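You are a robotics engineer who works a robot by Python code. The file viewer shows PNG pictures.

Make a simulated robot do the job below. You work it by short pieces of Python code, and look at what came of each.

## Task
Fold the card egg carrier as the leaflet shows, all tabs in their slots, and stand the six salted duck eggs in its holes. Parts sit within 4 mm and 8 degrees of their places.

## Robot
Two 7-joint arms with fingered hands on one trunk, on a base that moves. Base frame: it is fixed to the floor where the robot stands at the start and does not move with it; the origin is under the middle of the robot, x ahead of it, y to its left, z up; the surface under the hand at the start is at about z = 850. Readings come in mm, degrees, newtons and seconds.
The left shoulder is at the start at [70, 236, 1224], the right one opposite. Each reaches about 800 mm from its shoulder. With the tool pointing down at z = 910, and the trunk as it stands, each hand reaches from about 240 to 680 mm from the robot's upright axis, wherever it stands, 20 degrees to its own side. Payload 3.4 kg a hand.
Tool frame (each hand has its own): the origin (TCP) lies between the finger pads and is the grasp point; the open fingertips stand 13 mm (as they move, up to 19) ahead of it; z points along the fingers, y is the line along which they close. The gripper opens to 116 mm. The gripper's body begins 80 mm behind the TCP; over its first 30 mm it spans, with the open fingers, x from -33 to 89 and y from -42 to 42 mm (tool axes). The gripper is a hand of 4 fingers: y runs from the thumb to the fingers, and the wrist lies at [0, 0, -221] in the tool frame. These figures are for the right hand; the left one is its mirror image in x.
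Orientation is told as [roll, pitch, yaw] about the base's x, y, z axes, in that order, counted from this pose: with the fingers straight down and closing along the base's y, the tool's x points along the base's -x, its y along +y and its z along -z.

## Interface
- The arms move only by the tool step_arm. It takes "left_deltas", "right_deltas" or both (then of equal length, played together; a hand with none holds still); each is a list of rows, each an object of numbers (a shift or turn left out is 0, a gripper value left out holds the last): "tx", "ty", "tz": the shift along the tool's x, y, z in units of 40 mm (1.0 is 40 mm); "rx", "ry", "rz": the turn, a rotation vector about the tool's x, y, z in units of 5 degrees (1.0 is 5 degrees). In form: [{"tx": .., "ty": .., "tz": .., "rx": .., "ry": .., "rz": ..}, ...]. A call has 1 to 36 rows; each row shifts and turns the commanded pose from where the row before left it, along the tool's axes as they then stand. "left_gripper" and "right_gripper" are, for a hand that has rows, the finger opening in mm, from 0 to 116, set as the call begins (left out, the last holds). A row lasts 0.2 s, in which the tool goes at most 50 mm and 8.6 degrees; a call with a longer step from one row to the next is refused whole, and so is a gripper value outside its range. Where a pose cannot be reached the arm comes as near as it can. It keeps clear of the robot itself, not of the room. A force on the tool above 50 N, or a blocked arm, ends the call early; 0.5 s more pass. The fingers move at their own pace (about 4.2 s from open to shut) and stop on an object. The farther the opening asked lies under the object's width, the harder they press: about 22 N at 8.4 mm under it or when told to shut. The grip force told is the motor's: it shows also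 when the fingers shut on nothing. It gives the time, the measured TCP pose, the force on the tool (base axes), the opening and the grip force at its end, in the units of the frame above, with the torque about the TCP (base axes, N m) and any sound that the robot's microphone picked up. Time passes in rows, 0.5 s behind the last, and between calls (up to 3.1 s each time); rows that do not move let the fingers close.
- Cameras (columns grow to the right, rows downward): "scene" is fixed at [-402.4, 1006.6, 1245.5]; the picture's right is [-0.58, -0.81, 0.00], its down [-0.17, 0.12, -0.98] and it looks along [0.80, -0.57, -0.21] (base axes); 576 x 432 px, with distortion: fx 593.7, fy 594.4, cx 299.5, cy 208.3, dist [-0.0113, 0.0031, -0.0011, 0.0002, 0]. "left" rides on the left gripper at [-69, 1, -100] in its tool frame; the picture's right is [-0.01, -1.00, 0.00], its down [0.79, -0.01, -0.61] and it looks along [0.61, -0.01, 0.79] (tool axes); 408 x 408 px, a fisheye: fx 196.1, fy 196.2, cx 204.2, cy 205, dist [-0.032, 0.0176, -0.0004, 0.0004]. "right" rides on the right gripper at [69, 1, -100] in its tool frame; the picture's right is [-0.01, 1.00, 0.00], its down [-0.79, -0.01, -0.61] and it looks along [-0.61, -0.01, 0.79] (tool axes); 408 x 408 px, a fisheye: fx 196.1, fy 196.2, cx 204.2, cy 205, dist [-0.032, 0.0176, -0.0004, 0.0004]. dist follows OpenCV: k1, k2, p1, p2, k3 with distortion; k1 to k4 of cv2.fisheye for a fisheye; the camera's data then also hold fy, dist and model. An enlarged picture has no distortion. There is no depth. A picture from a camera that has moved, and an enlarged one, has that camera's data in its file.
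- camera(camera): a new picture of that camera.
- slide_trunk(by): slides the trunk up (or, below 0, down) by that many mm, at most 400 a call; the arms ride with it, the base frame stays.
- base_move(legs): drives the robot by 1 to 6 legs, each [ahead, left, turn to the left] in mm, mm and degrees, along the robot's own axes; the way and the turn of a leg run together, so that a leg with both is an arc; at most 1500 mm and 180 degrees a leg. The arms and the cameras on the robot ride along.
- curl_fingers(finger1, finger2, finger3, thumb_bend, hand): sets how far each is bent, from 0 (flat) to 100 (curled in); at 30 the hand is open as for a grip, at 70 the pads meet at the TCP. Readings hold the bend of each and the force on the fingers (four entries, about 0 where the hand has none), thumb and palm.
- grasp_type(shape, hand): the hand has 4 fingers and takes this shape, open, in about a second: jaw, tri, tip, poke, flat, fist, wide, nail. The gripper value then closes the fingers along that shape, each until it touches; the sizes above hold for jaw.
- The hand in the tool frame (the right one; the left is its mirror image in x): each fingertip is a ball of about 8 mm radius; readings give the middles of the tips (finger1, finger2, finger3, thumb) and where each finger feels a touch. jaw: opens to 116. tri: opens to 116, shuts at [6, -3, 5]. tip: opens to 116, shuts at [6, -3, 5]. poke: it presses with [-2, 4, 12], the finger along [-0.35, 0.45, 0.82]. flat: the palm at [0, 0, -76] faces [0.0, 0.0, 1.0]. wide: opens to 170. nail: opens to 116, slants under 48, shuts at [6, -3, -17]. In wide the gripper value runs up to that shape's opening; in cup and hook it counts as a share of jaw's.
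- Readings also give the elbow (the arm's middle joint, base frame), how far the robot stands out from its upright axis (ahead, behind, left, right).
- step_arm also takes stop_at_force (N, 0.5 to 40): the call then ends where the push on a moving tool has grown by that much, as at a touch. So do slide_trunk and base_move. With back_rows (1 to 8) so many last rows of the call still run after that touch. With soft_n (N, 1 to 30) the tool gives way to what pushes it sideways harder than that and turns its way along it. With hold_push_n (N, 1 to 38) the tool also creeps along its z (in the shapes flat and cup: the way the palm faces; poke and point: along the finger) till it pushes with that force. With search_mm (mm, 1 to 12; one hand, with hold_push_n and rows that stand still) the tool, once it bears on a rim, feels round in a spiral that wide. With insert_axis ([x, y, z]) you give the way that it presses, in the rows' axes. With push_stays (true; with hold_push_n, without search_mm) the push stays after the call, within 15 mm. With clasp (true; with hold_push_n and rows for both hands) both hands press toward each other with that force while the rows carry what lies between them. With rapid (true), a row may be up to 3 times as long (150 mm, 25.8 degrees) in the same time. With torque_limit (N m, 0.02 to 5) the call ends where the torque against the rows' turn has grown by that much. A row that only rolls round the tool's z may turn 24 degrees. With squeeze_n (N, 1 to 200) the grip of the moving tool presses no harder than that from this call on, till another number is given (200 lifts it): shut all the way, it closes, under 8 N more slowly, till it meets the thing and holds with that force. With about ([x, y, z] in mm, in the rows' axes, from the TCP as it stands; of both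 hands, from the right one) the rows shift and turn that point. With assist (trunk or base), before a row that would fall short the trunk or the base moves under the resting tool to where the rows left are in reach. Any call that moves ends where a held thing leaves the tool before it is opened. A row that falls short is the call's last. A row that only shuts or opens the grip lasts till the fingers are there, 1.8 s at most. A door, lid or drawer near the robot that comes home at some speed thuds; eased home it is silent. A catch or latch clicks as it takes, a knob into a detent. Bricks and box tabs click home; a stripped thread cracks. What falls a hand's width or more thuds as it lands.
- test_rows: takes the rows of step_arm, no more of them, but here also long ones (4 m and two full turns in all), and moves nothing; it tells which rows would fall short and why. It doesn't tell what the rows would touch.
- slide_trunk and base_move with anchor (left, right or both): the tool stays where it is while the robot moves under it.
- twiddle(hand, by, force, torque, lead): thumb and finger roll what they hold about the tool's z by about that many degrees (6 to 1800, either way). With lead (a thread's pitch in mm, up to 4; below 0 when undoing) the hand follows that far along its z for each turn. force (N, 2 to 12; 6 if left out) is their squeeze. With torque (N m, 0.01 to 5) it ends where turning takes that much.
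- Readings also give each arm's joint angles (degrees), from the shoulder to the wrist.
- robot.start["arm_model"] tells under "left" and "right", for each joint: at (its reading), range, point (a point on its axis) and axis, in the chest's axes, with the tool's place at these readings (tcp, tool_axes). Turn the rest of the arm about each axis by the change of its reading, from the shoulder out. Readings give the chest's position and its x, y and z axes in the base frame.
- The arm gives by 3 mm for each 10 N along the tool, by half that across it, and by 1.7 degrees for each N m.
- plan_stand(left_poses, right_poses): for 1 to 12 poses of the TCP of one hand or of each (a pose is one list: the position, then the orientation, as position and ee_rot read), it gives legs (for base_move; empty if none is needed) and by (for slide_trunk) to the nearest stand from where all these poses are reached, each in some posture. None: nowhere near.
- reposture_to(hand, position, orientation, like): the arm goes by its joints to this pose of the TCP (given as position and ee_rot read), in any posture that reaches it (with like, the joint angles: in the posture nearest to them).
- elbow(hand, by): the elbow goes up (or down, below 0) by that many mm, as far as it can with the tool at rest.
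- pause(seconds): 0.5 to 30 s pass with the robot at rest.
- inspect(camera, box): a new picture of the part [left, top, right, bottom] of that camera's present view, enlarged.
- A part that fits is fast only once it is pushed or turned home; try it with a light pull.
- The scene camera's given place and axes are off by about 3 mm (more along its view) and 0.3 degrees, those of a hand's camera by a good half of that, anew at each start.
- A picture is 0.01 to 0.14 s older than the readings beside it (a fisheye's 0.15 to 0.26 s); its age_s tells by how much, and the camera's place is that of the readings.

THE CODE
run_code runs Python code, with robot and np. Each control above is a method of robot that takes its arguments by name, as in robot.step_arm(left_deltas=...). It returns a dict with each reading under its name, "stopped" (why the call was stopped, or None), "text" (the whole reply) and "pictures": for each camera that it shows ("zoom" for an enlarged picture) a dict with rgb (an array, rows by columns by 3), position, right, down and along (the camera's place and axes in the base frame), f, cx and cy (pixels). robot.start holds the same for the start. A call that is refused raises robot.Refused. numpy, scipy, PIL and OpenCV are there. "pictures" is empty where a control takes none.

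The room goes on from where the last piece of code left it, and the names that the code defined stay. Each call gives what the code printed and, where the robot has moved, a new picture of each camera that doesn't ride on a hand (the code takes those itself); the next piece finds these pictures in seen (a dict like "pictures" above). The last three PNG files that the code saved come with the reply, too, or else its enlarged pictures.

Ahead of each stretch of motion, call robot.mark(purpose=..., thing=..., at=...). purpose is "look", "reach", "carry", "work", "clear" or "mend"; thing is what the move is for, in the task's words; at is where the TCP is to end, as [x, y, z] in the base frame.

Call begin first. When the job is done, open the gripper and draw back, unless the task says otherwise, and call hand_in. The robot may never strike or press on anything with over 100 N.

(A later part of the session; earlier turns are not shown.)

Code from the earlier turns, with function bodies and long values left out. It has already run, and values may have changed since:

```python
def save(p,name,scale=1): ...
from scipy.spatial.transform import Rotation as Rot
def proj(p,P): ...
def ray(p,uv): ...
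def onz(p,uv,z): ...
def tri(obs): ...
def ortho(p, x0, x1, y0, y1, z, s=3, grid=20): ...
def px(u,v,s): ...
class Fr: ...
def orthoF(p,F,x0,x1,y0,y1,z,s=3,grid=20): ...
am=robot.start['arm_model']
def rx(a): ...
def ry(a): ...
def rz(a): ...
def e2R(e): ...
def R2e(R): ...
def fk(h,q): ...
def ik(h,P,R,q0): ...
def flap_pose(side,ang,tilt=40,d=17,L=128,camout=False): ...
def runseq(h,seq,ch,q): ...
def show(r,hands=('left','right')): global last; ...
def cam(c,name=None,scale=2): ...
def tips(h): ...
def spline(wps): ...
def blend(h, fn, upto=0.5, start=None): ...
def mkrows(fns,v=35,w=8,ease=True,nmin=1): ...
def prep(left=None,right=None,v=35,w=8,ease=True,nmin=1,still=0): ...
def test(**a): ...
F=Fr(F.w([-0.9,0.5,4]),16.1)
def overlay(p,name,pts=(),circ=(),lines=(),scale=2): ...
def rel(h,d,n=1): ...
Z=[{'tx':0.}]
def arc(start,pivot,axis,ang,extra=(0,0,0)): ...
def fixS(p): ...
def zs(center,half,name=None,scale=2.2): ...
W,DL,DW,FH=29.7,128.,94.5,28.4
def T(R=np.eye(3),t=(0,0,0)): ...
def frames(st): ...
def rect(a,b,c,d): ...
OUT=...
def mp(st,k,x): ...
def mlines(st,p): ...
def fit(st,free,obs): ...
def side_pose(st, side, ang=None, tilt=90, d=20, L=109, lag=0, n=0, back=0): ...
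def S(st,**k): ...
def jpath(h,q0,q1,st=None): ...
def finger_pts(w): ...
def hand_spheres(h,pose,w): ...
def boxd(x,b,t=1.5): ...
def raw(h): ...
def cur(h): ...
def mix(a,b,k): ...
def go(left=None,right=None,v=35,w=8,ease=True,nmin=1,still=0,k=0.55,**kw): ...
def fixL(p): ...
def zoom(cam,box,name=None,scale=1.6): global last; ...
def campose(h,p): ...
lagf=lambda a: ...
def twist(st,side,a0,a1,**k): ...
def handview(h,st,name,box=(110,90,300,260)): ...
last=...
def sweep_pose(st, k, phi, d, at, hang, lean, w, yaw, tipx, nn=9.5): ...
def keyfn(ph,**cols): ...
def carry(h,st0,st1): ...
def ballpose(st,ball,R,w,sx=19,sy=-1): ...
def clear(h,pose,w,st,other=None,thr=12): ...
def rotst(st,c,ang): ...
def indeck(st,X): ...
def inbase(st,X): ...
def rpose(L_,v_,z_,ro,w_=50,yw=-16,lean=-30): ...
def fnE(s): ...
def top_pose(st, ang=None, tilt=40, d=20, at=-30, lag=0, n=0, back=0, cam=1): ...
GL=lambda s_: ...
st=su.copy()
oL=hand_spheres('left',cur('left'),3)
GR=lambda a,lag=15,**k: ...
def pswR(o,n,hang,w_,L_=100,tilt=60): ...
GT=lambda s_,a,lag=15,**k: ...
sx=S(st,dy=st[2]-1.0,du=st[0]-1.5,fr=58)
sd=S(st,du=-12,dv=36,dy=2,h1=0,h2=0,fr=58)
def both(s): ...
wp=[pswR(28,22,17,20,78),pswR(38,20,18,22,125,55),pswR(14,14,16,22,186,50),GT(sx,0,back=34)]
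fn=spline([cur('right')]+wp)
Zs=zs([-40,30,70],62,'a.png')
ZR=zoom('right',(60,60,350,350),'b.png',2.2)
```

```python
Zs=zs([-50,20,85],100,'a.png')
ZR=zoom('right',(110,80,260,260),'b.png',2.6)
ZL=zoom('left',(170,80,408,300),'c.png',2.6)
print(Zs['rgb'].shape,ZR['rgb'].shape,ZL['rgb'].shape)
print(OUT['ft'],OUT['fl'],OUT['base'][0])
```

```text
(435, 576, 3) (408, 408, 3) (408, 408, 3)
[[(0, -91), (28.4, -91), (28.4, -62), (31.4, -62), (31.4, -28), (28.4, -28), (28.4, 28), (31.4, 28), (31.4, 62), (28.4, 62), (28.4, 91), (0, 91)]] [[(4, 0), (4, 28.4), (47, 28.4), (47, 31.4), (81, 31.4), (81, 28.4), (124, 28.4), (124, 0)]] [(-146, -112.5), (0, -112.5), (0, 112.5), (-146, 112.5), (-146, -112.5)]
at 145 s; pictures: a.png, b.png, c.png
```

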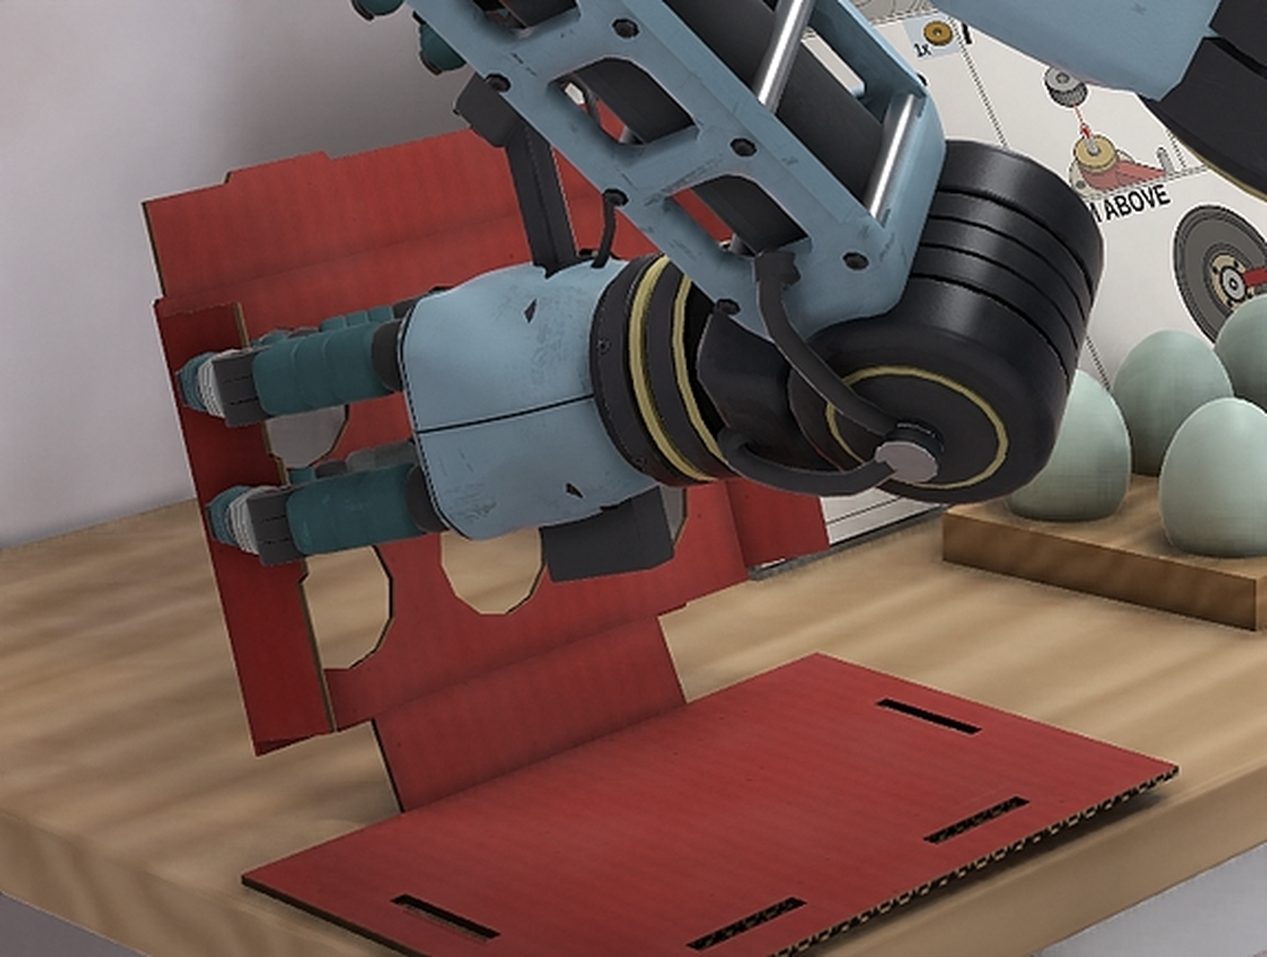

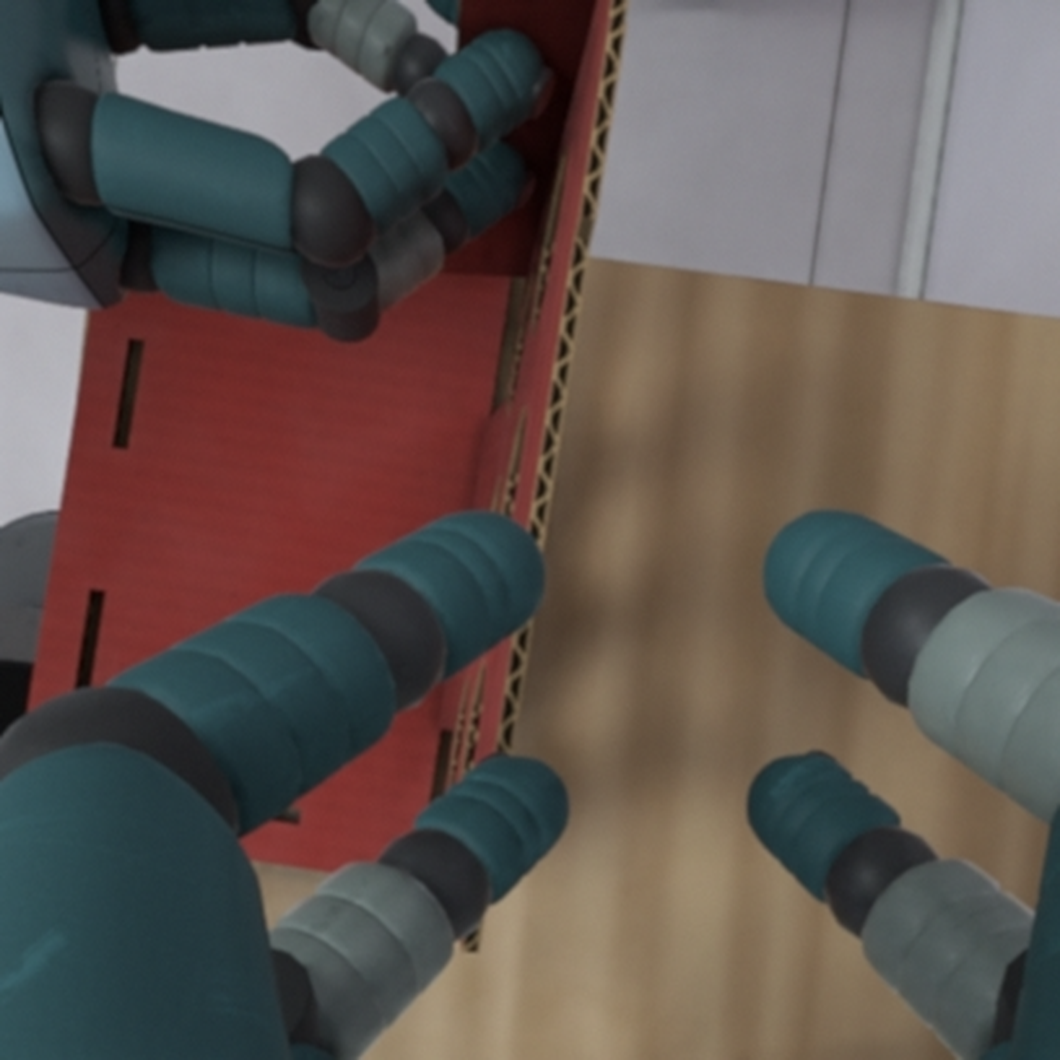

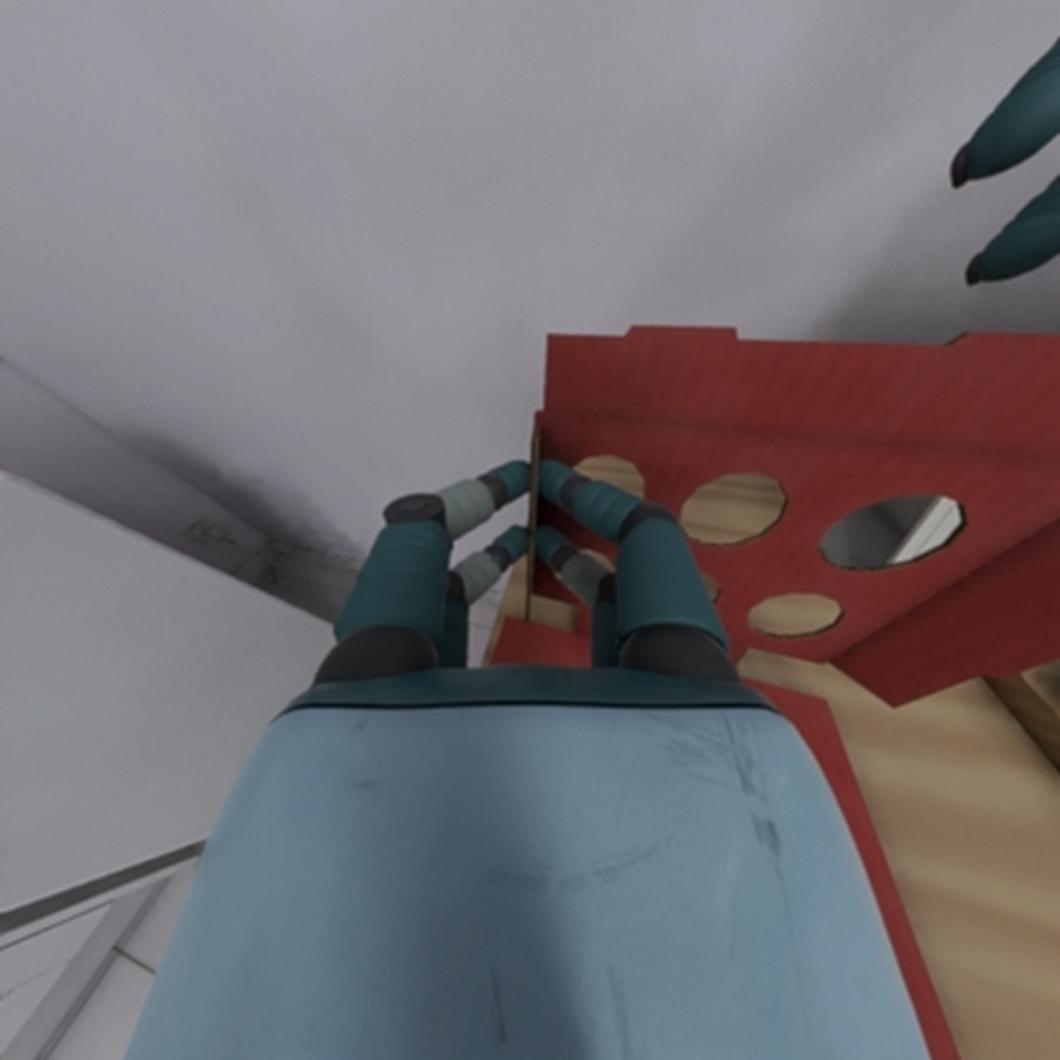

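```python
def frames(st):
    du,dv,dy,h1,h2,fl,fr,ft=st[:8]
    dz,ro,pi=(st[8:11] if len(st)>=11 else (0,0,0))
    B=T(rz(dy)@ry(pi)@rx(ro),[du,dv,-1.5+dz]); Wl=B@T(ry(-h1)); D=Wl@T(ry(-h2),[W,0,0])
    return dict(base=B,wall=Wl,deck=D,fl=D@T(rx(fl),[0,DW,0]),fr=D@T(rx(-fr),[0,-DW,0]),ft=D@T(ry(-ft),[DL,0,0]))
a=lambda u,v:px(u,v,2.2); b=lambda u,v:px(u,v,2.6)
obs=[(Zs,'base',(0,112.5,1.5),a(243,878)),(Zs,'base',(0,-112.5,1.5),a(818,653)),(Zs,'base',(-146,-112.5,1.5),a(1179,766)),
(Zs,'base',(-1,55,1.5),a(403,809)),(Zs,'base',(-1,-55,1.5),a(688,702)),(Zs,'wall',(29.7,55,1.5),a(375,718)),(Zs,'wall',(29.7,-55,1.5),a(659,617)),
(Zs,'ft',(28.4,91,1.5),a(147,201)),(Zs,'ft',(31.4,62,1.5),a(232,171)),(Zs,'ft',(31.4,28,1.5),a(323,151)),(Zs,'fl',(124,28.4,-1.5),a(236,303)),(Zs,'fl',(4,28.4,-1.5),a(330,732)),(Zs,'fr',(4,-28.4,1.5),a(829,548)),
(ZL,'ft',(28.4,91,1.5),b(548,334)),(ZL,'ft',(31.4,62,1.5),b(634,325)),(ZL,'ft',(31.4,28,1.5),b(735,326)),(ZL,'ft',(31.4,-28,1.5),b(969,333)),(ZL,'fr',(4,-28.4,1.5),b(893,707)),(ZL,'wall',(29.7,-55,1.5),b(748,648)),(ZL,'base',(0,-112.5,1.5),b(826,699)),(ZL,'base',(0,112.5,1.5),b(505,617)),
(ZR,'ft',(28.4,-91,0),b(470,951)),(ZR,'base',(-128,65,1.5),b(136,340)),(ZR,'base',(-128,25,1.5),b(121,448)),(ZR,'base',(-128,-25,1.5),b(97,591))]
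sr=fit(np.r_[S(st,fl=104,fr=58),0,0,0],list(range(11)),obs)
overlay(Zs,'a.png',lines=mlines(sr,Zs),scale=2.2)
overlay(ZR,'b.png',lines=mlines(sr,ZR),scale=2.6)
print(GT(sr,sr[7],0)[0].round(1),R2e(GT(sr,sr[7],0)[1]).round(1),cur('right')[0])
print(tips('right').round(1))
M=frames(sr)['ft']; print(((tips('right')-M[:3,3])@M[:3,:3]).round(1))
M=frames(sr)['fl']; print(((tips('left')-M[:3,3])@M[:3,:3]).round(1))
print(mp(sr,'base',[(0,112.5,-1.5),(0,-112.5,-1.5),(-146,-112.5,-1.5),(-146,112.5,-1.5)]).round(1))
```

```text
fit [-39.4  48.4  -3.4  62.8  11.5 101.1  42.5  -3.1   6.1  -1.4  -1.2] res mm [ 0.1 -2.1 -3.1 -1.3 -1.6  0.7  1.  -0.2 -2.  -0.5 -0.7 -1.7 -2.9 -1.8
  0.8 -0.5 -0.3 -0.2  0.6 -0.5  0.3  0.5  0.1  0.6 -1.9  0.1 -0.7  1.2
 -1.6  1.4  3.6  2.4  0.   2.2  0.9  0.4  2.4  1.   1.4 -0.1 -0.2  2.1
  3.  -2.3 -0.5 -2.4 -0.2 -0.5  2.4 -1.8]
[ 14.6  16.9 189.5] [ -20.8   31.8 -105.2] [ 33.87  -4.04 212.51]
[[ 53.4  15.4 219.8]
 [ 55.9 -14.4 197.6]
 [ 14.2 -19.2 196.9]
 [ 11.8  11.6 219.9]]
[[ 75.8 -32.6 -27.9]
 [ 55.2 -61.6 -38.9]
 [ 41.9 -68.9   0.3]
 [ 63.3 -38.9  11.4]]
[[104.6  16.6  -3.4]
 [ 67.   15.6  -2.5]
 [ 66.8  15.7   8.3]
 [104.8  16.    9.4]]
[[ -32.6  160.7    0.4]
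 [ -46.2  -63.9    5.9]
 [-191.9  -55.1    2.9]
 [-178.3  169.4   -2.5]]
at 145 s; pictures: a.png, b.png
```

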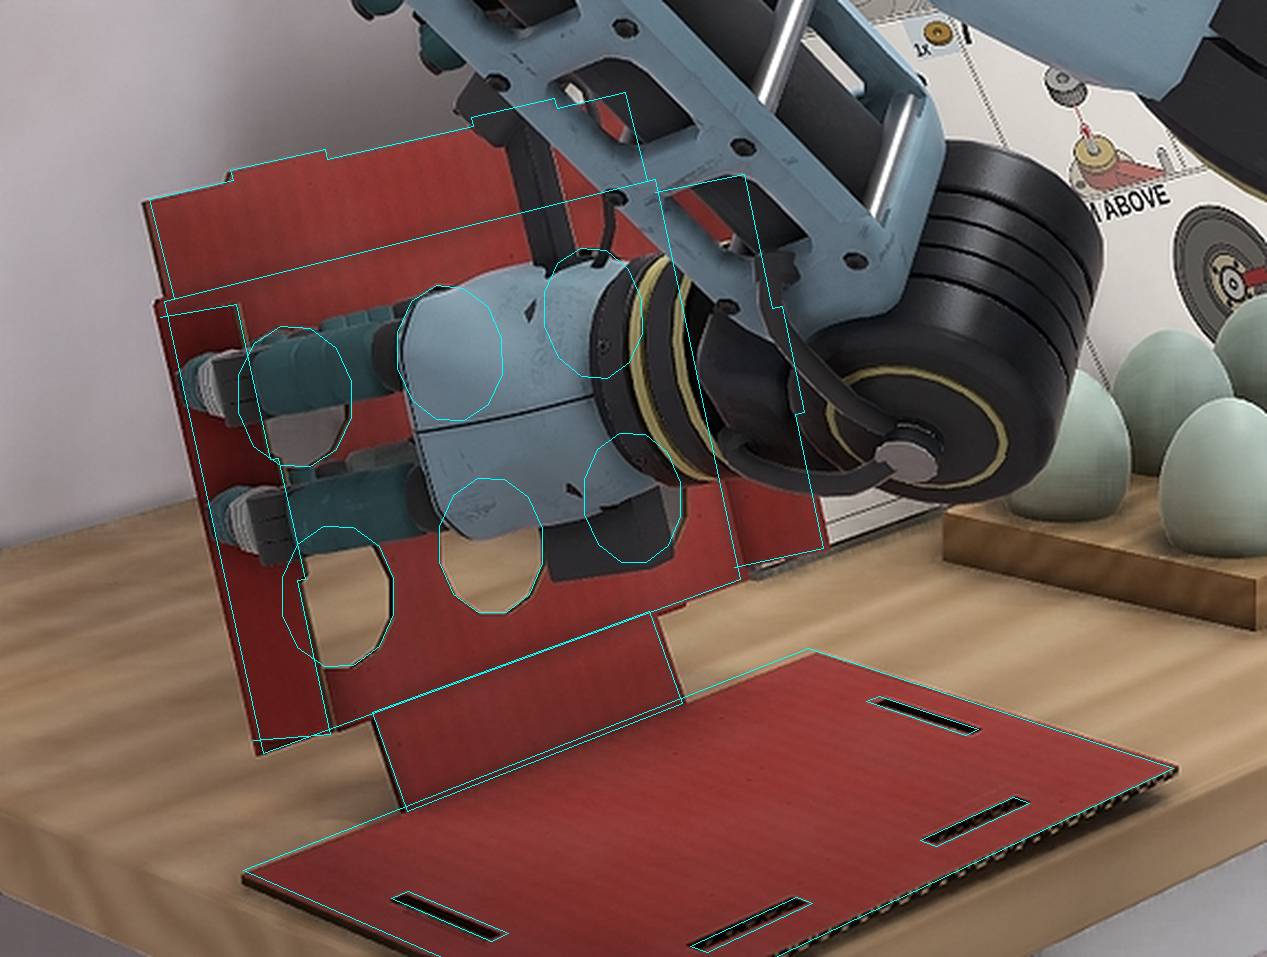

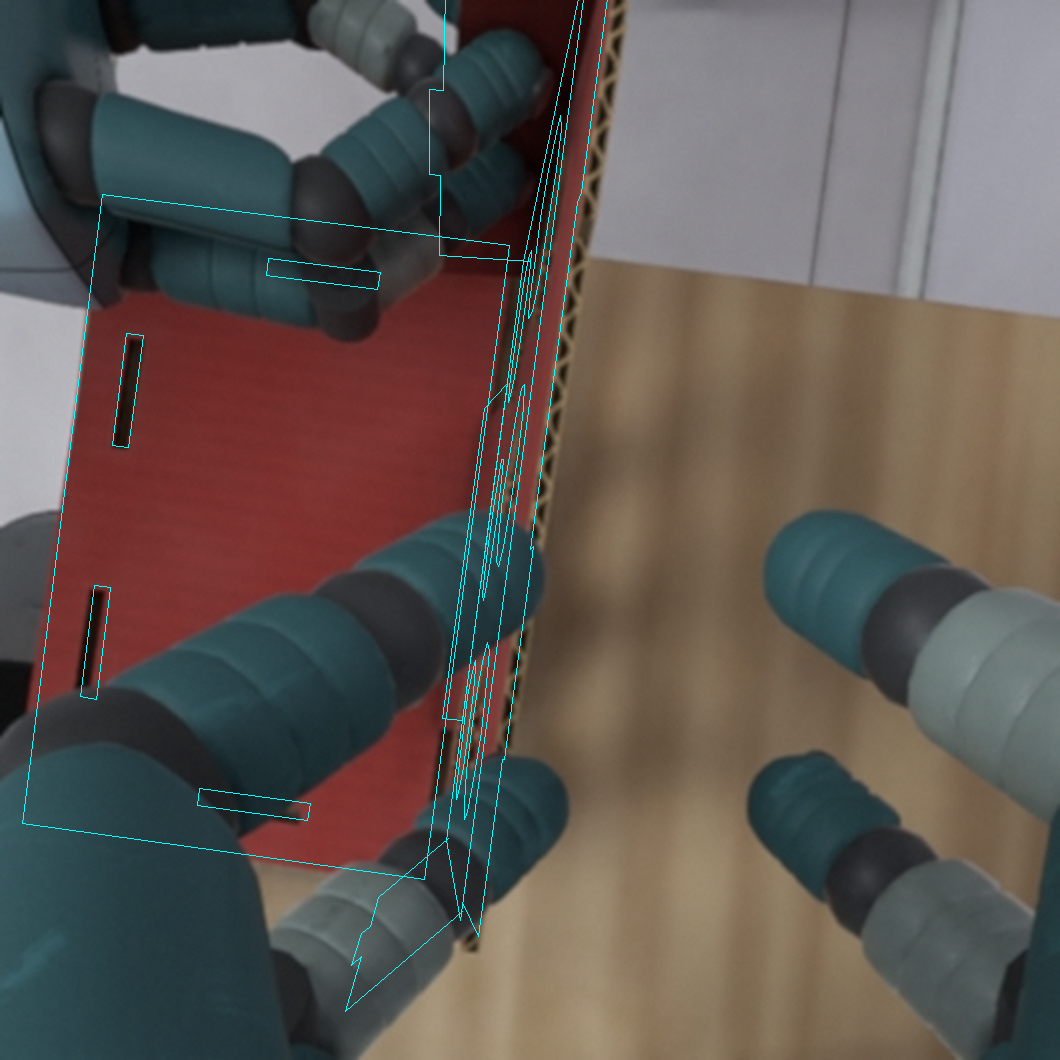

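```python
Pn,Rn=side_pose(sr,1,lag=4,L=105,d=16.5); P,R=cur('left')
print((P-Pn).round(1),Rot.from_matrix(Rn.T@R).as_rotvec(degrees=True).round(1))
for h in am: print(h,am[h]['range'])
print(last['left_fingertips'],last['left_touch'],last['left_bend'],last['right_bend'])
GL=lambda s_,d=17.5:side_pose(s_,1,ang=91,lag=4,L=105.5,d=d)
sd=np.r_[S(st,du=-12,dv=36,dy=2,h1=0,h2=0,fr=50,fl=91),0,0,0]
def both(s):
    s_=sr+(sd-sr)*s
    return side_pose(s_,1,lag=4,L=105.5,d=17.5),GT(s_,sr[7]+(100-sr[7])*s,15+10*min(1,2*s))
oL=hand_spheres('left',cur('left'),0.5)
w1=GT(sr,sr[7],15,back=26,n=-1); w2=GT(sr,sr[7],15,back=0,n=-1)
f=spline([cur('right'),w1,w2])
for s in np.linspace(0,1,9): print(round(s,2),f(s)[0].round(1),clear('right',f(s),27.5,sr,oL))
test(right=f)
for s in np.linspace(0,1,6):
    s_=sr+(sd-sr)*s; s_[7]=100*s; l,r_=both(s); print(l[0].round(1),r_[0].round(1),R2e(r_[1]).round(),clear('right',r_,0.5,s_,hand_spheres('left',l,.5),thr=20))
```

```text
[ 0.6 -1.7 -0.2] [ 1.   0.8 -1. ]
left [[-66.0, 170.0], [-23.0, 147.0], [-147.0, 147.0], [2.0, 144.0], [-164.0, 164.0], [-115.0, 115.0], [-172.0, 172.0]]
right [[-66.0, 170.0], [-23.0, 147.0], [-147.0, 147.0], [2.0, 144.0], [-164.0, 164.0], [-115.0, 115.0], [-172.0, 172.0]]
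[[-18.8, 5.0, 3.5], [18.8, 4.7, 5.0], [19.2, -6.1, 4.3], [-18.8, -7.8, 3.4]] [[-18.0, -0.1, 4.6], [19.1, -0.1, 4.2], [18.1, -3.4, 5.6], [-18.9, -3.0, 4.3]] [72.0, 71.0, 70.0, 69.0] [61.0, 61.0, 61.0, 60.0]
0.0 [ 33.9  -4.  212.5] {'ft': ('f30', 2.8)}
0.12 [ 26.6  -3.6 212.5] {'ft': ('f30', 3.5)}
0.25 [ 20.2  -2.4 212.3] {'ft': ('f30', 7.9)}
0.38 [ 15.3  -0.7 212.1] {}
0.5 [ 12.5   1.4 211.7] {}
0.62 [ 11.9   3.7 210.8] {}
0.75 [ 11.9   7.3 206.2] {'ft': ('f20', 11.1)}
0.88 [ 11.9  11.8 198.7] {'ft': ('f20', 10.6)}
1.0 [ 11.9  17.1 189.8] {'ft': ('f30', 10.3)}
[4] every row is in reach
right fingertips at the last pose, as now bent (base frame): [[588.0, 492.0, 1048.0], [594.0, 461.0, 1027.0], [553.0, 452.0, 1028.0], [547.0, 483.0, 1050.0]]
[-19.4 140.3 118.1] [ 10.9  17.1 190.1] [ -3.  34. -95.] {'deck': ('f30', 11.2), 'ft': ('f30', -2.7)}
[ 12.8 137.  110.4] [ 49.4  13.1 173. ] [  8.  34. -88.] {'deck': ('f30', 10.1), 'ft': ('f30', -2.7)}
[ 42.6 134.9  95.7] [ 82.6  10.4 146.5] [ 20.  33. -80.] {'deck': ('f30', 9.2), 'ft': ('f30', -2.8)}
[ 68.1 133.8  74.8] [109.    8.9 112.4] [ 28.  31. -74.] {'deck': ('f30', 8.7), 'ft': ('f30', -2.7)}
[ 87.9 133.5  49.1] [126.9   8.4  73.1] [ 35.  30. -70.] {'deck': ('f30', 8.3), 'ft': ('f30', -2.5)}
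[100.9 133.8  20. ] [135.    8.4  30.8] [ 41.  28. -66.] {'deck': ('f30', 5.8), 'ft': ('f30', -2.4), 'table': ('f30', 8.8)}
at 145 s; pictures: scene
```

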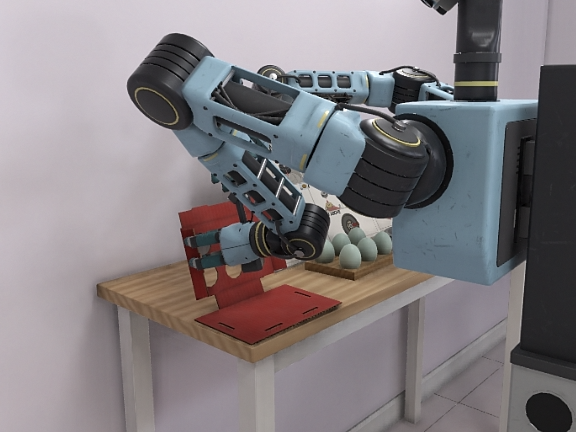

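```python
w1=GT(sr,sr[7],15,back=31,n=-1)
robot.mark(purpose='reach',thing='front flap of the egg carrier',at=F.w(w2[0]).tolist())
r=go(right=[w1,w2],nmin=6)
ZR=handview('right',sr,'b.png')
M=frames(sr)['ft']; print(((tips('right')-M[:3,3])@M[:3,:3]).round(1))
ZL=handview('left',sr,'c.png',box=(220,100,400,260))
```

```text
t 147.0 stopped None {}
  left card pos [-18.3 139.  116.9] rot [  4.8 -74.7   5.8] F [-0.3  -0.33  0.6 ] M [ 0.08  0.08 -0.02] w 0.5 g 19.9 q [ 118.   24. -145.  142. -164.  100.   52.] ff [16.4, 21.4, 19.7, 0.0, 18.0, 0.0]
  right card pos [ 12.6  17.8 189.7] rot [ -3.1  33.3 -95.5] F [-0.07 -0.6  -0.1 ] M [ 0.02  0.03 -0.01] w 27.5 g 0.1 q [ 111.   24. -104.   86.  -52.   58. -121.] ff [0.0, 0.0, 0.1, 0.1, 0.1, 0.0]
    right aim [ 11.9  17.1 189.8] off [ 0.8  0.7 -0.1]
    left_touch [[-17.6, -0.1, 3.7], [19.0, 0.6, 3.4], [17.9, -2.0, 4.9], [-19.3, -3.0, 3.8]]
campose [ 13.   19.7 189.6]
[[ 47.1 -14.6 -16.3]
 [ 25.8 -44.5 -21.9]
 [ 14.3 -45.8  18.5]
 [ 36.4 -14.8  24.1]]
campose [-15.6 140.8 117.1]
at 147 s; pictures: scene, b.png, c.png
```

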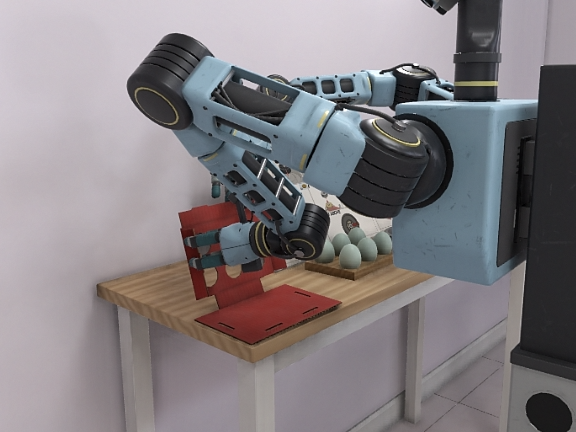

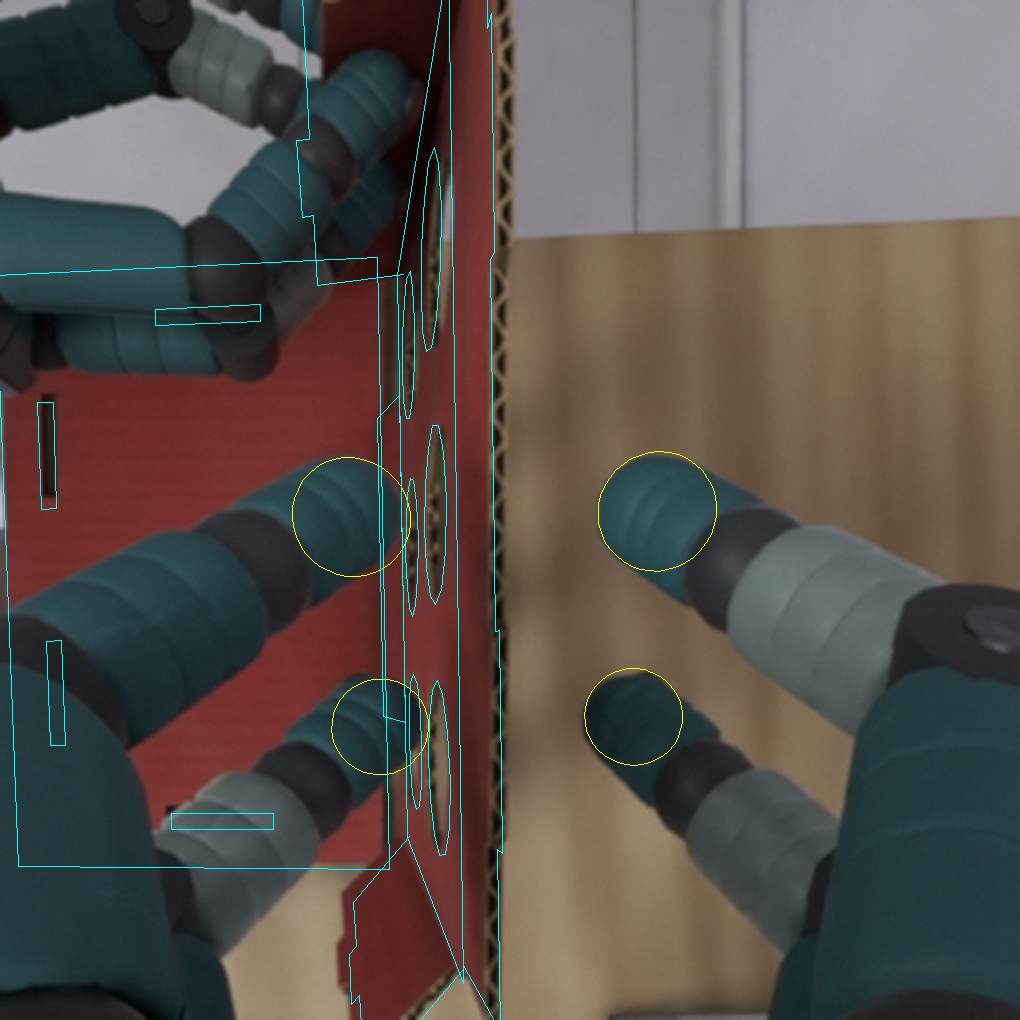

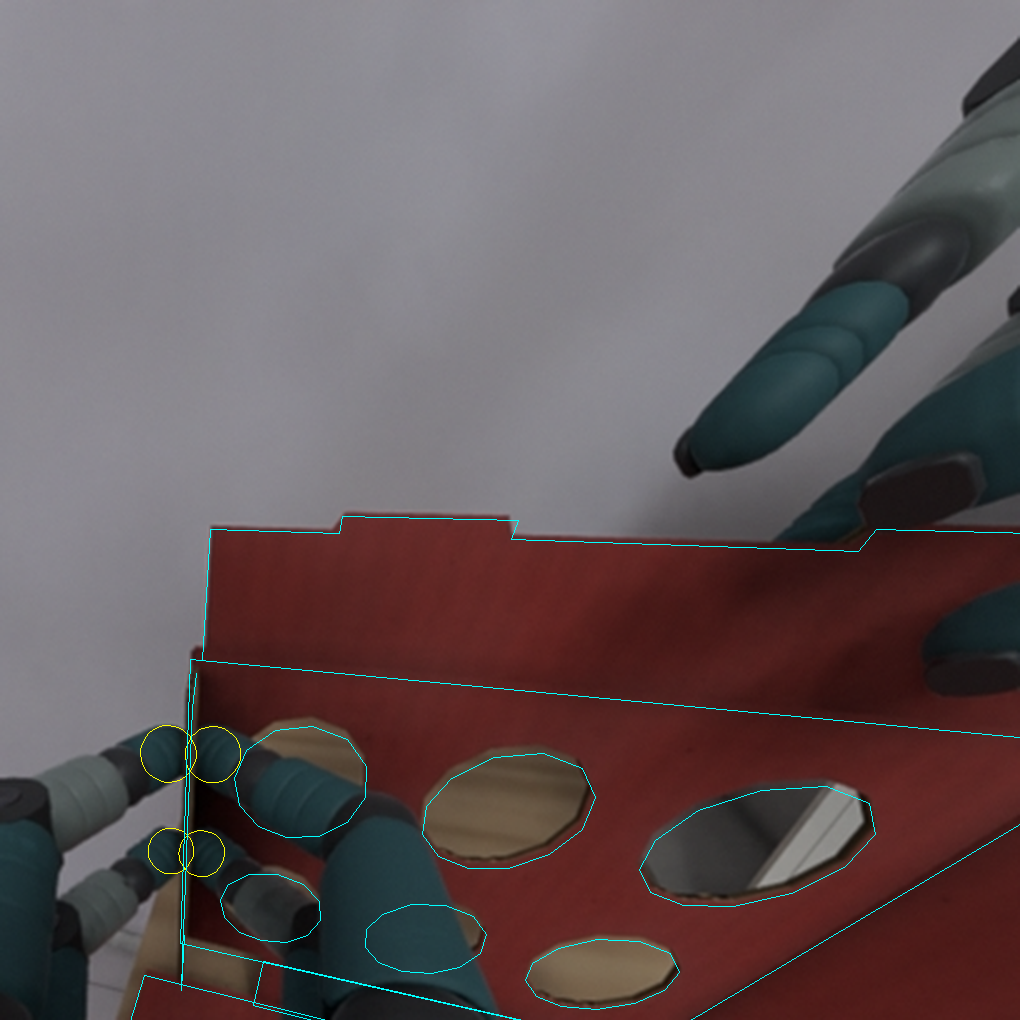

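```python
r=show(robot.step_arm(right_deltas=Z*7,right_gripper=0,squeeze_n=24))
print(r['right_touch'] if 'right_touch' in r else None, r['right_fingertips'])
ZR=handview('right',sr,'b.png')
M=frames(sr)['ft']; print(((tips('right')-M[:3,3])@M[:3,:3]).round(1))
fL=blend('left',lambda s:both(s)[0]); fR=blend('right',lambda s:both(s)[1])
test(left=fL,right=fR,v=15,w=5)
```

```text
t 149.8 stopped None {}
  left card pos [-18.3 139.  116.9] rot [  4.8 -74.7   5.7] F [ 0.29  0.64 -1.  ] M [0.13 0.07 0.01] w 0.5 g 19.9 q [ 118.   24. -145.  142. -164.  100.   52.] ff [16.5, 21.6, 19.5, 0.1, 18.0, 0.1]
  right card pos [ 12.5  17.8 189.9] rot [ -3.1  33.3 -95.5] F [ 0.2 -1.1  1.4] M [-0.    0.02  0.  ] w 0.5 g 3.3 q [ 111.   24. -104.   86.  -52.   58. -121.] ff [0.0, 3.4, 3.4, 0.1, 0.0, 0.0]
[None, [-17.4, 2.2, 4.4], [-19.3, -1.8, 6.1], None] [[18.9, 5.5, 3.8], [-18.4, 8.9, 4.8], [-19.4, -7.6, 4.9], [18.2, -7.7, 4.2]]
campose [ 12.9  19.8 189.8]
[[ 43.6 -14.6  -1.1]
 [ 23.1 -44.7 -10. ]
 [ 18.2 -45.4   5.7]
 [ 39.5 -15.   11.5]]
[17, 17] every row is in reach
left fingertips at the last pose, as now bent (base frame): [[641.0, 618.0, 870.0], [604.0, 606.0, 869.0], [608.0, 595.0, 869.0], [645.0, 606.0, 869.0]]
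right fingertips at the last pose, as now bent (base frame): [[685.0, 512.0, 892.0], [710.0, 488.0, 875.0], [697.0, 484.0, 866.0], [675.0, 509.0, 885.0]]
at 150 s; pictures: scene, b.png
```

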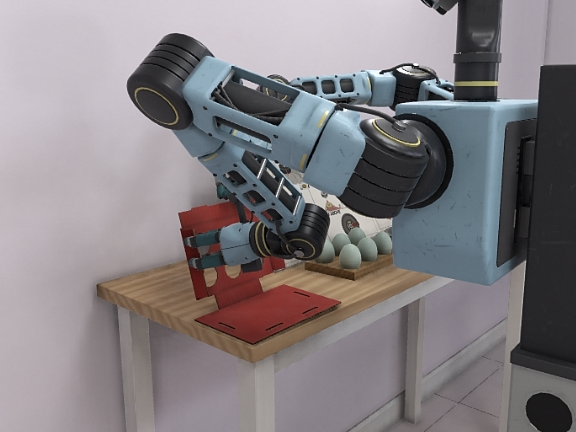

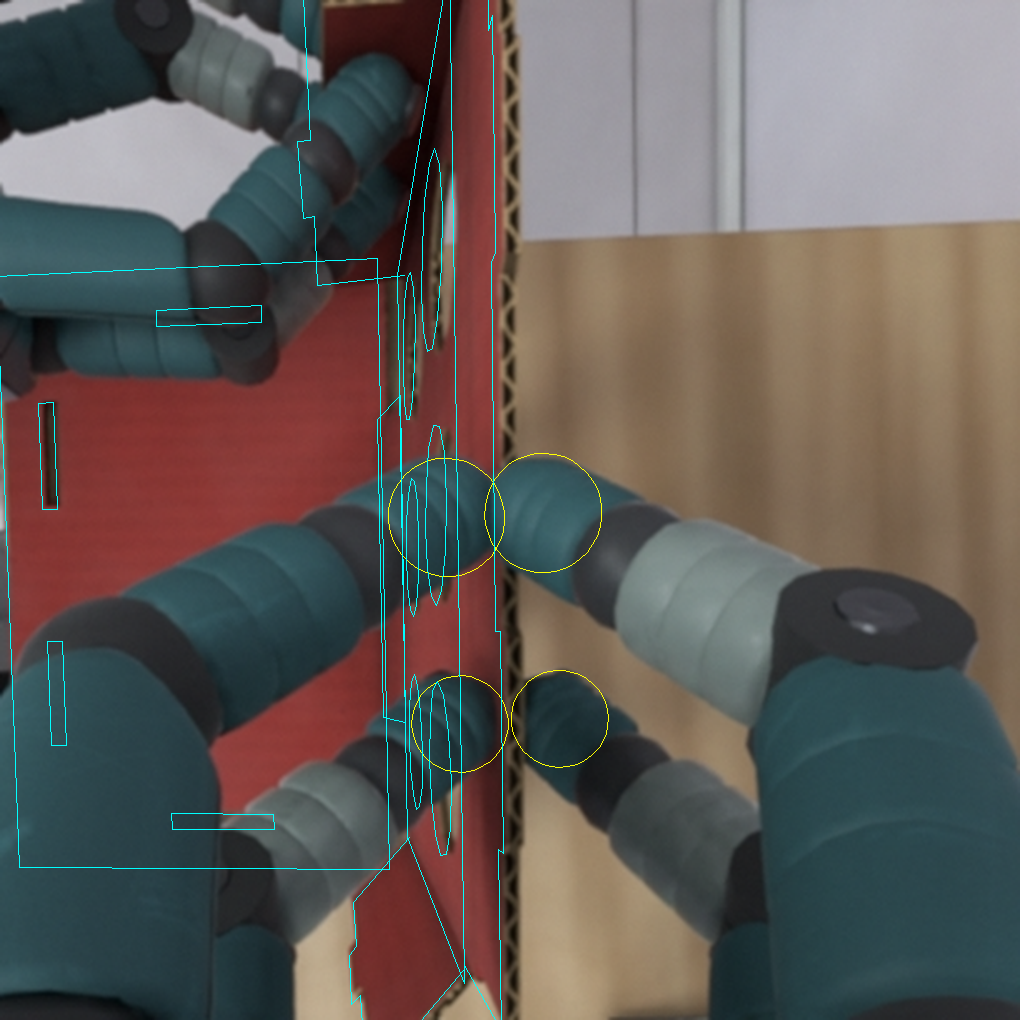

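```python
_=zoom('right',(110,90,300,260)); print(last['right_grip_force'],last['right_finger forces'])
sub=lambda f,a,b:(lambda s:f(a+(b-a)*s))
robot.mark(purpose='work',thing='front flap of the egg carrier',at=F.w(fR(1)[0]).tolist())
rows=prep(sub(fL,0,.45),sub(fR,0,.45),15,5,True,1,0)
if last['right_grip_force']<12: r=show(robot.step_arm(right_deltas=Z*2))
r=go(left=sub(fL,0,.45),right=sub(fR,0,.45),v=15,w=5)
s_=sr+(sd-sr)*.45; s_[7]=43
ZR=handview('right',s_,'b.png')
ZL=handview('left',s_,'c.png',box=(190,100,400,300))
Zs=zs([20,40,70],100); overlay(Zs,'a.png',lines=mlines(s_,Zs),scale=2.2)
```

```text
3.3 [0.0, 3.4, 3.4, 0.1, 0.0, 0.0]
t 150.3 stopped None {}
  left card pos [-18.3 139.  116.9] rot [  4.8 -74.7   5.7] F [0.11 0.38 1.  ] M [ 0.01  0.12 -0.04] w 0.5 g 20.5 q [ 118.   24. -145.  142. -164.  100.   52.] ff [16.5, 21.5, 19.6, 0.0, 18.0, 0.1]
  right card pos [ 12.5  17.8 189.9] rot [ -3.1  33.3 -95.5] F [-0.32 -0.01  0.1 ] M [ 0.02 -0.01  0.02] w 0.9 g 2.8 q [ 111.   24. -104.   86.  -52.   58. -121.] ff [0.0, 3.4, 3.4, 0.0, 0.0, 0.0]
t 152.6 stopped None {}
  left card pos [ 50.3 135.3  91. ] rot [  9.7 -41.6  -0.6] F [-2.21 -0.82  1.6 ] M [ 0.05 -0.06 -0.16] w 1.4 g 20.0 q [ 116.   38. -126.  121. -127.   69.    6.] ff [16.7, 21.9, 19.2, 0.1, 20.7, 0.0]
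  right card pos [ 89.3   9.  140.4] rot [ 21.8  32.5 -78.5] F [ 1.71  0.86 -0.1 ] M [ 0.07  0.2  -0.04] w 0.0 g 3.1 q [ 107.   23. -110.   84.  -66.   41. -132.] ff [0.1, 10.0, 9.6, 0.0, 0.1, 0.0]
    left aim [ 49.6 134.3  90.9] off [0.7 1.  0.1]
    right aim [ 89.9   9.9 138.5] off [-0.7 -1.   1.9]
    left_touch [[-17.8, -1.0, 2.7], [18.8, 0.1, 3.6], [17.9, -2.6, 5.7], [-19.4, -3.8, 4.0]]
    right_touch [None, [-17.2, 10.9, 4.2], [-23.5, -8.1, 14.0], None]
campose [ 89.1  10.  140.3]
campose [ 50.2 136.1  92.1]
at 153 s; pictures: scene, b.png, c.png, a.png
```

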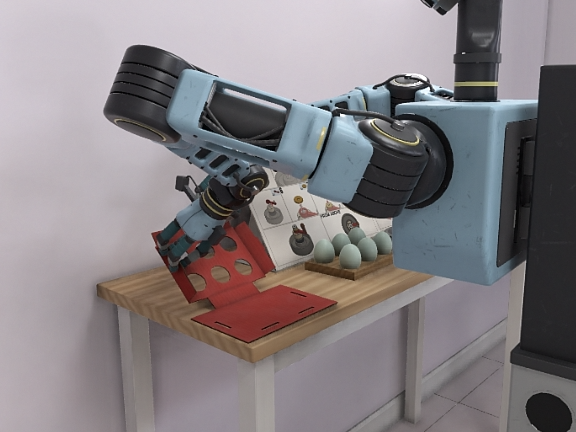

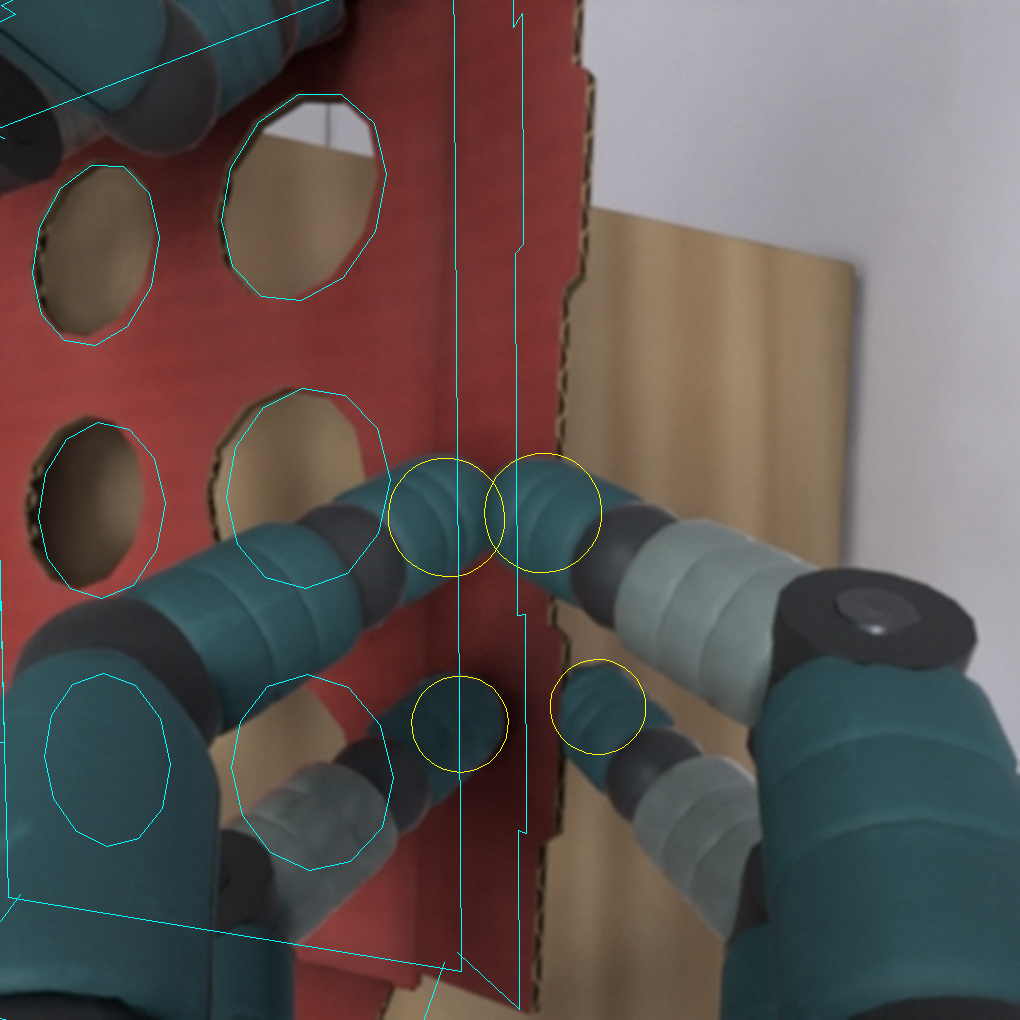

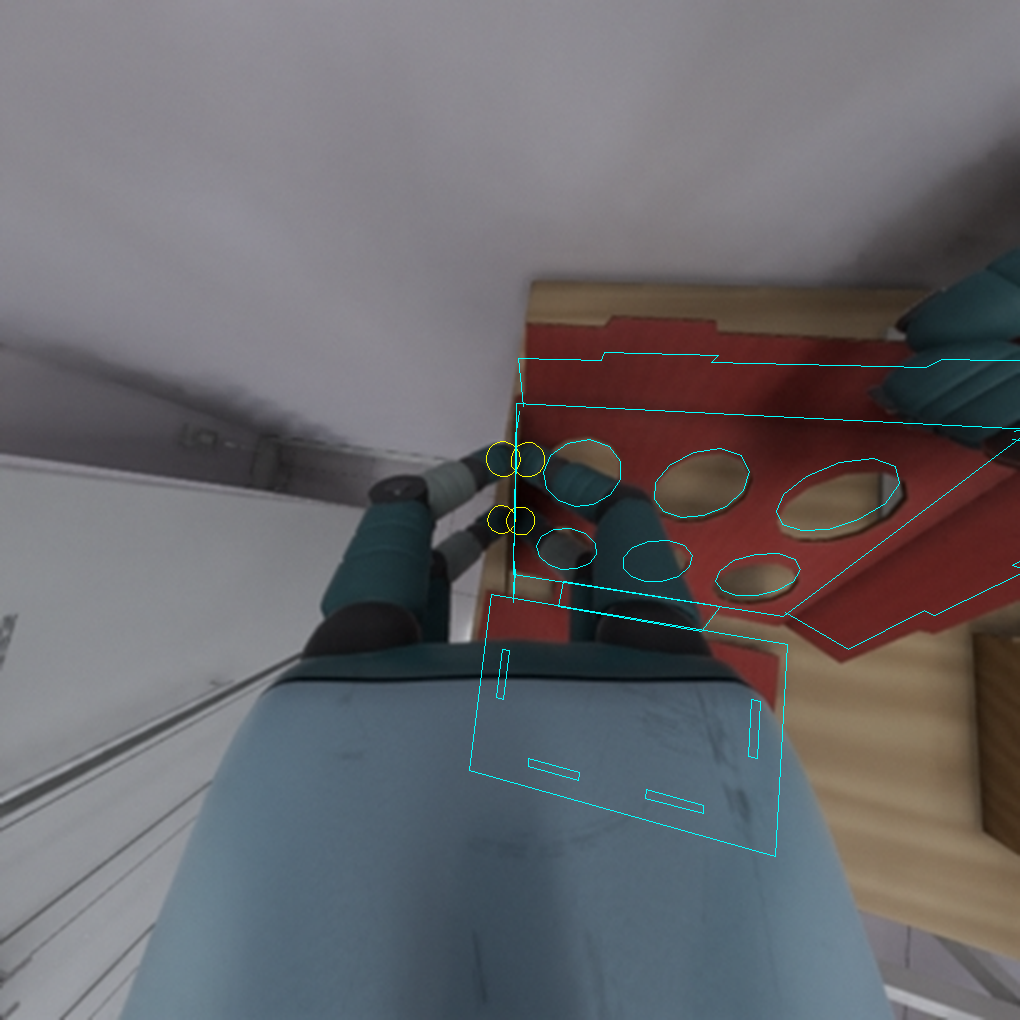

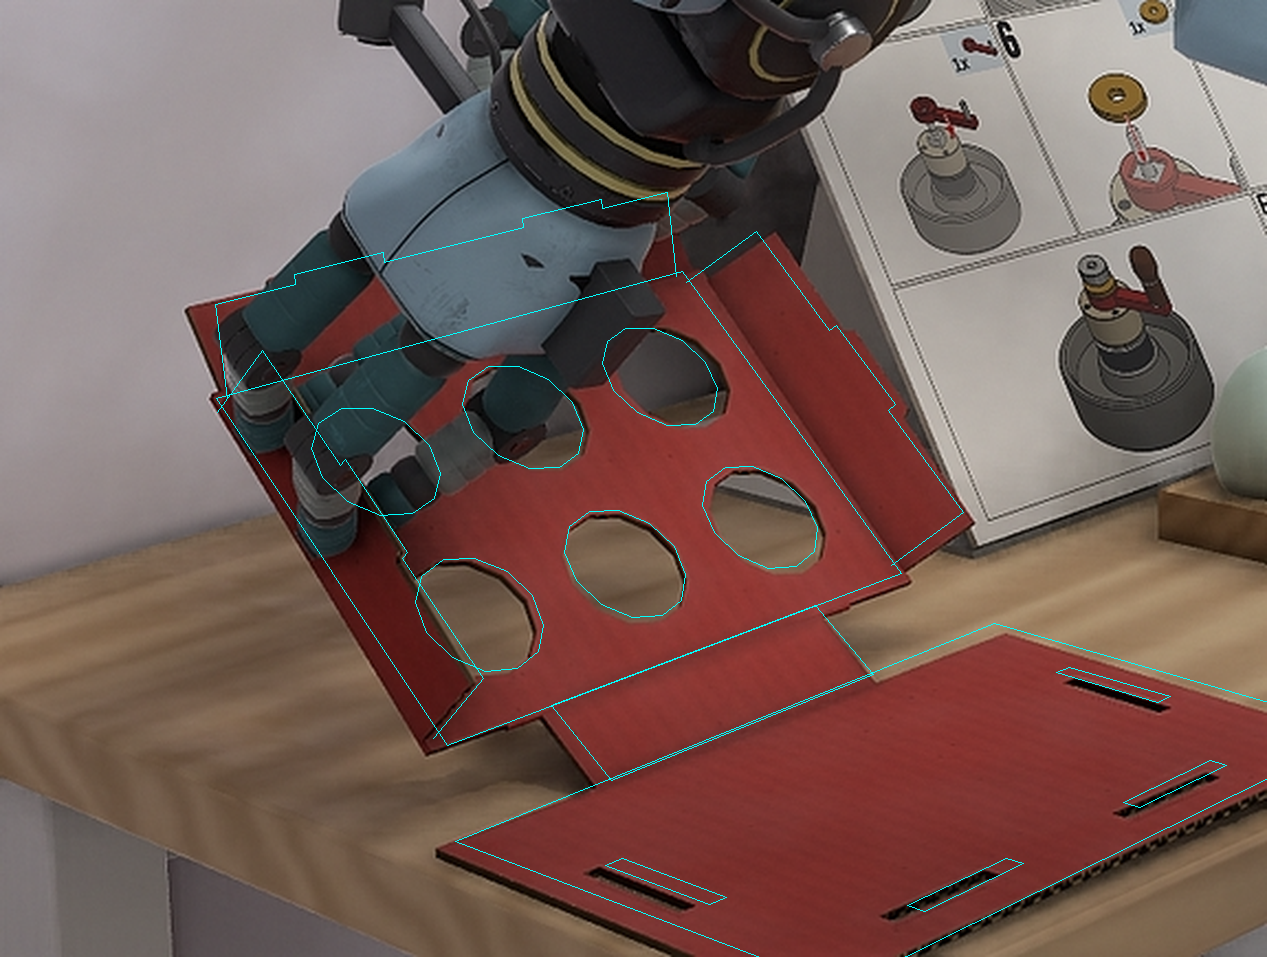

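```python
c=lambda u,v:px(u,v,2.5)
obs=[(Zs,'base',(0,112.5,1.5),a(436,848)),(Zs,'base',(0,-112.5,1.5),a(1004,634)),
(Zs,'base',(-1,55,1.5),a(596,784)),(Zs,'base',(-1,-55,1.5),a(878,681)),(Zs,'wall',(29.7,55,1.5),a(541,716)),(Zs,'wall',(29.7,-55,1.5),a(825,615)),
(Zs,'ft',(28.4,91,1.5),a(189,304)),(Zs,'fl',(4,28.4,-1.5),a(469,683)),(Zs,'fr',(4,-28.4,1.5),a(972,522)),(Zs,'fr',(124,-28.4,1.5),a(776,232)),
(ZL,'ft',(28.4,91,1.5),c(527,323)),(ZL,'ft',(31.4,62,1.5),c(612,316)),(ZL,'ft',(31.4,28,1.5),c(716,320)),(ZL,'fr',(4,-28.4,1.5),c(841,662)),(ZL,'base',(0,-112.5,1.5),c(779,657)),
(ZR,'ft',(28.4,-91,1.5),c(530,1011)),(ZR,'ft',(31.4,62,1.5),c(588,75)),(ZR,'ft',(31.4,28,1.5),c(579,273)),(ZR,'ft',(31.4,-62,1.5),c(554,833)),(ZR,'ft',(31.4,-28,1.5),c(563,634)),(ZR,'deck',(128,-94.5,1.5),c(417,988)),
(ZR,'deck',(93,58,1.5),c(298,199)),(ZR,'deck',(35,0,1.5),c(86,502))]
s2=fit(s_,list(range(11)),obs)
M=frames(s2)['ft']; print(((tips('right')-M[:3,3])@M[:3,:3]).round(1))
P,R=cur('right'); print([((P+R@np.array(t)-M[:3,3])@M[:3,:3]).round(1) for t in last['right_touch'] if t])
print(last['right_fingertips'],last['right_bend'])
overlay(ZR,'b.png',lines=mlines(s2,ZR),scale=2.5)
Z2=zoom('right',(180,185,240,245),'c.png',2)
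```

```text
fit [-29.3  48.1  -4.   15.6   7.3 101.2  41.4  14.7   3.3  -1.3 -19.4] res mm [-1.2 -0.4  0.5 -0.7  0.3  1.  -0.5  0.6 -0.5 -1.7 -1.8 -1.   0.5  0.5
 -0.  -0.   1.4 -0.1  1.4  0.3  1.   2.  -0.2  2.4  2.   3.2 -0.7  0.3
  0.7 -0.2  1.5  0.1  2.5 -2.3  2.   0.8  1.3  0.8  1.6 -1.1 -0.1 -0.3
  0.8 -0.7  0.1 -0.9]
[[ 38.5 -14.6  19.9]
 [ 31.3 -41.5  -7.6]
 [ 14.8 -45.4   8.4]
 [ 27.7 -15.7  27.5]]
[array([ 30.3, -43. ,  -1.6]), array([  8.2, -43.2,   1.1])]
[[18.9, 5.5, 3.8], [-18.7, 15.5, 8.2], [-19.4, -7.6, 4.9], [18.2, -7.7, 4.2]] [71.0, 64.0, 70.0, 71.0]
at 153 s; pictures: b.png, c.png
```

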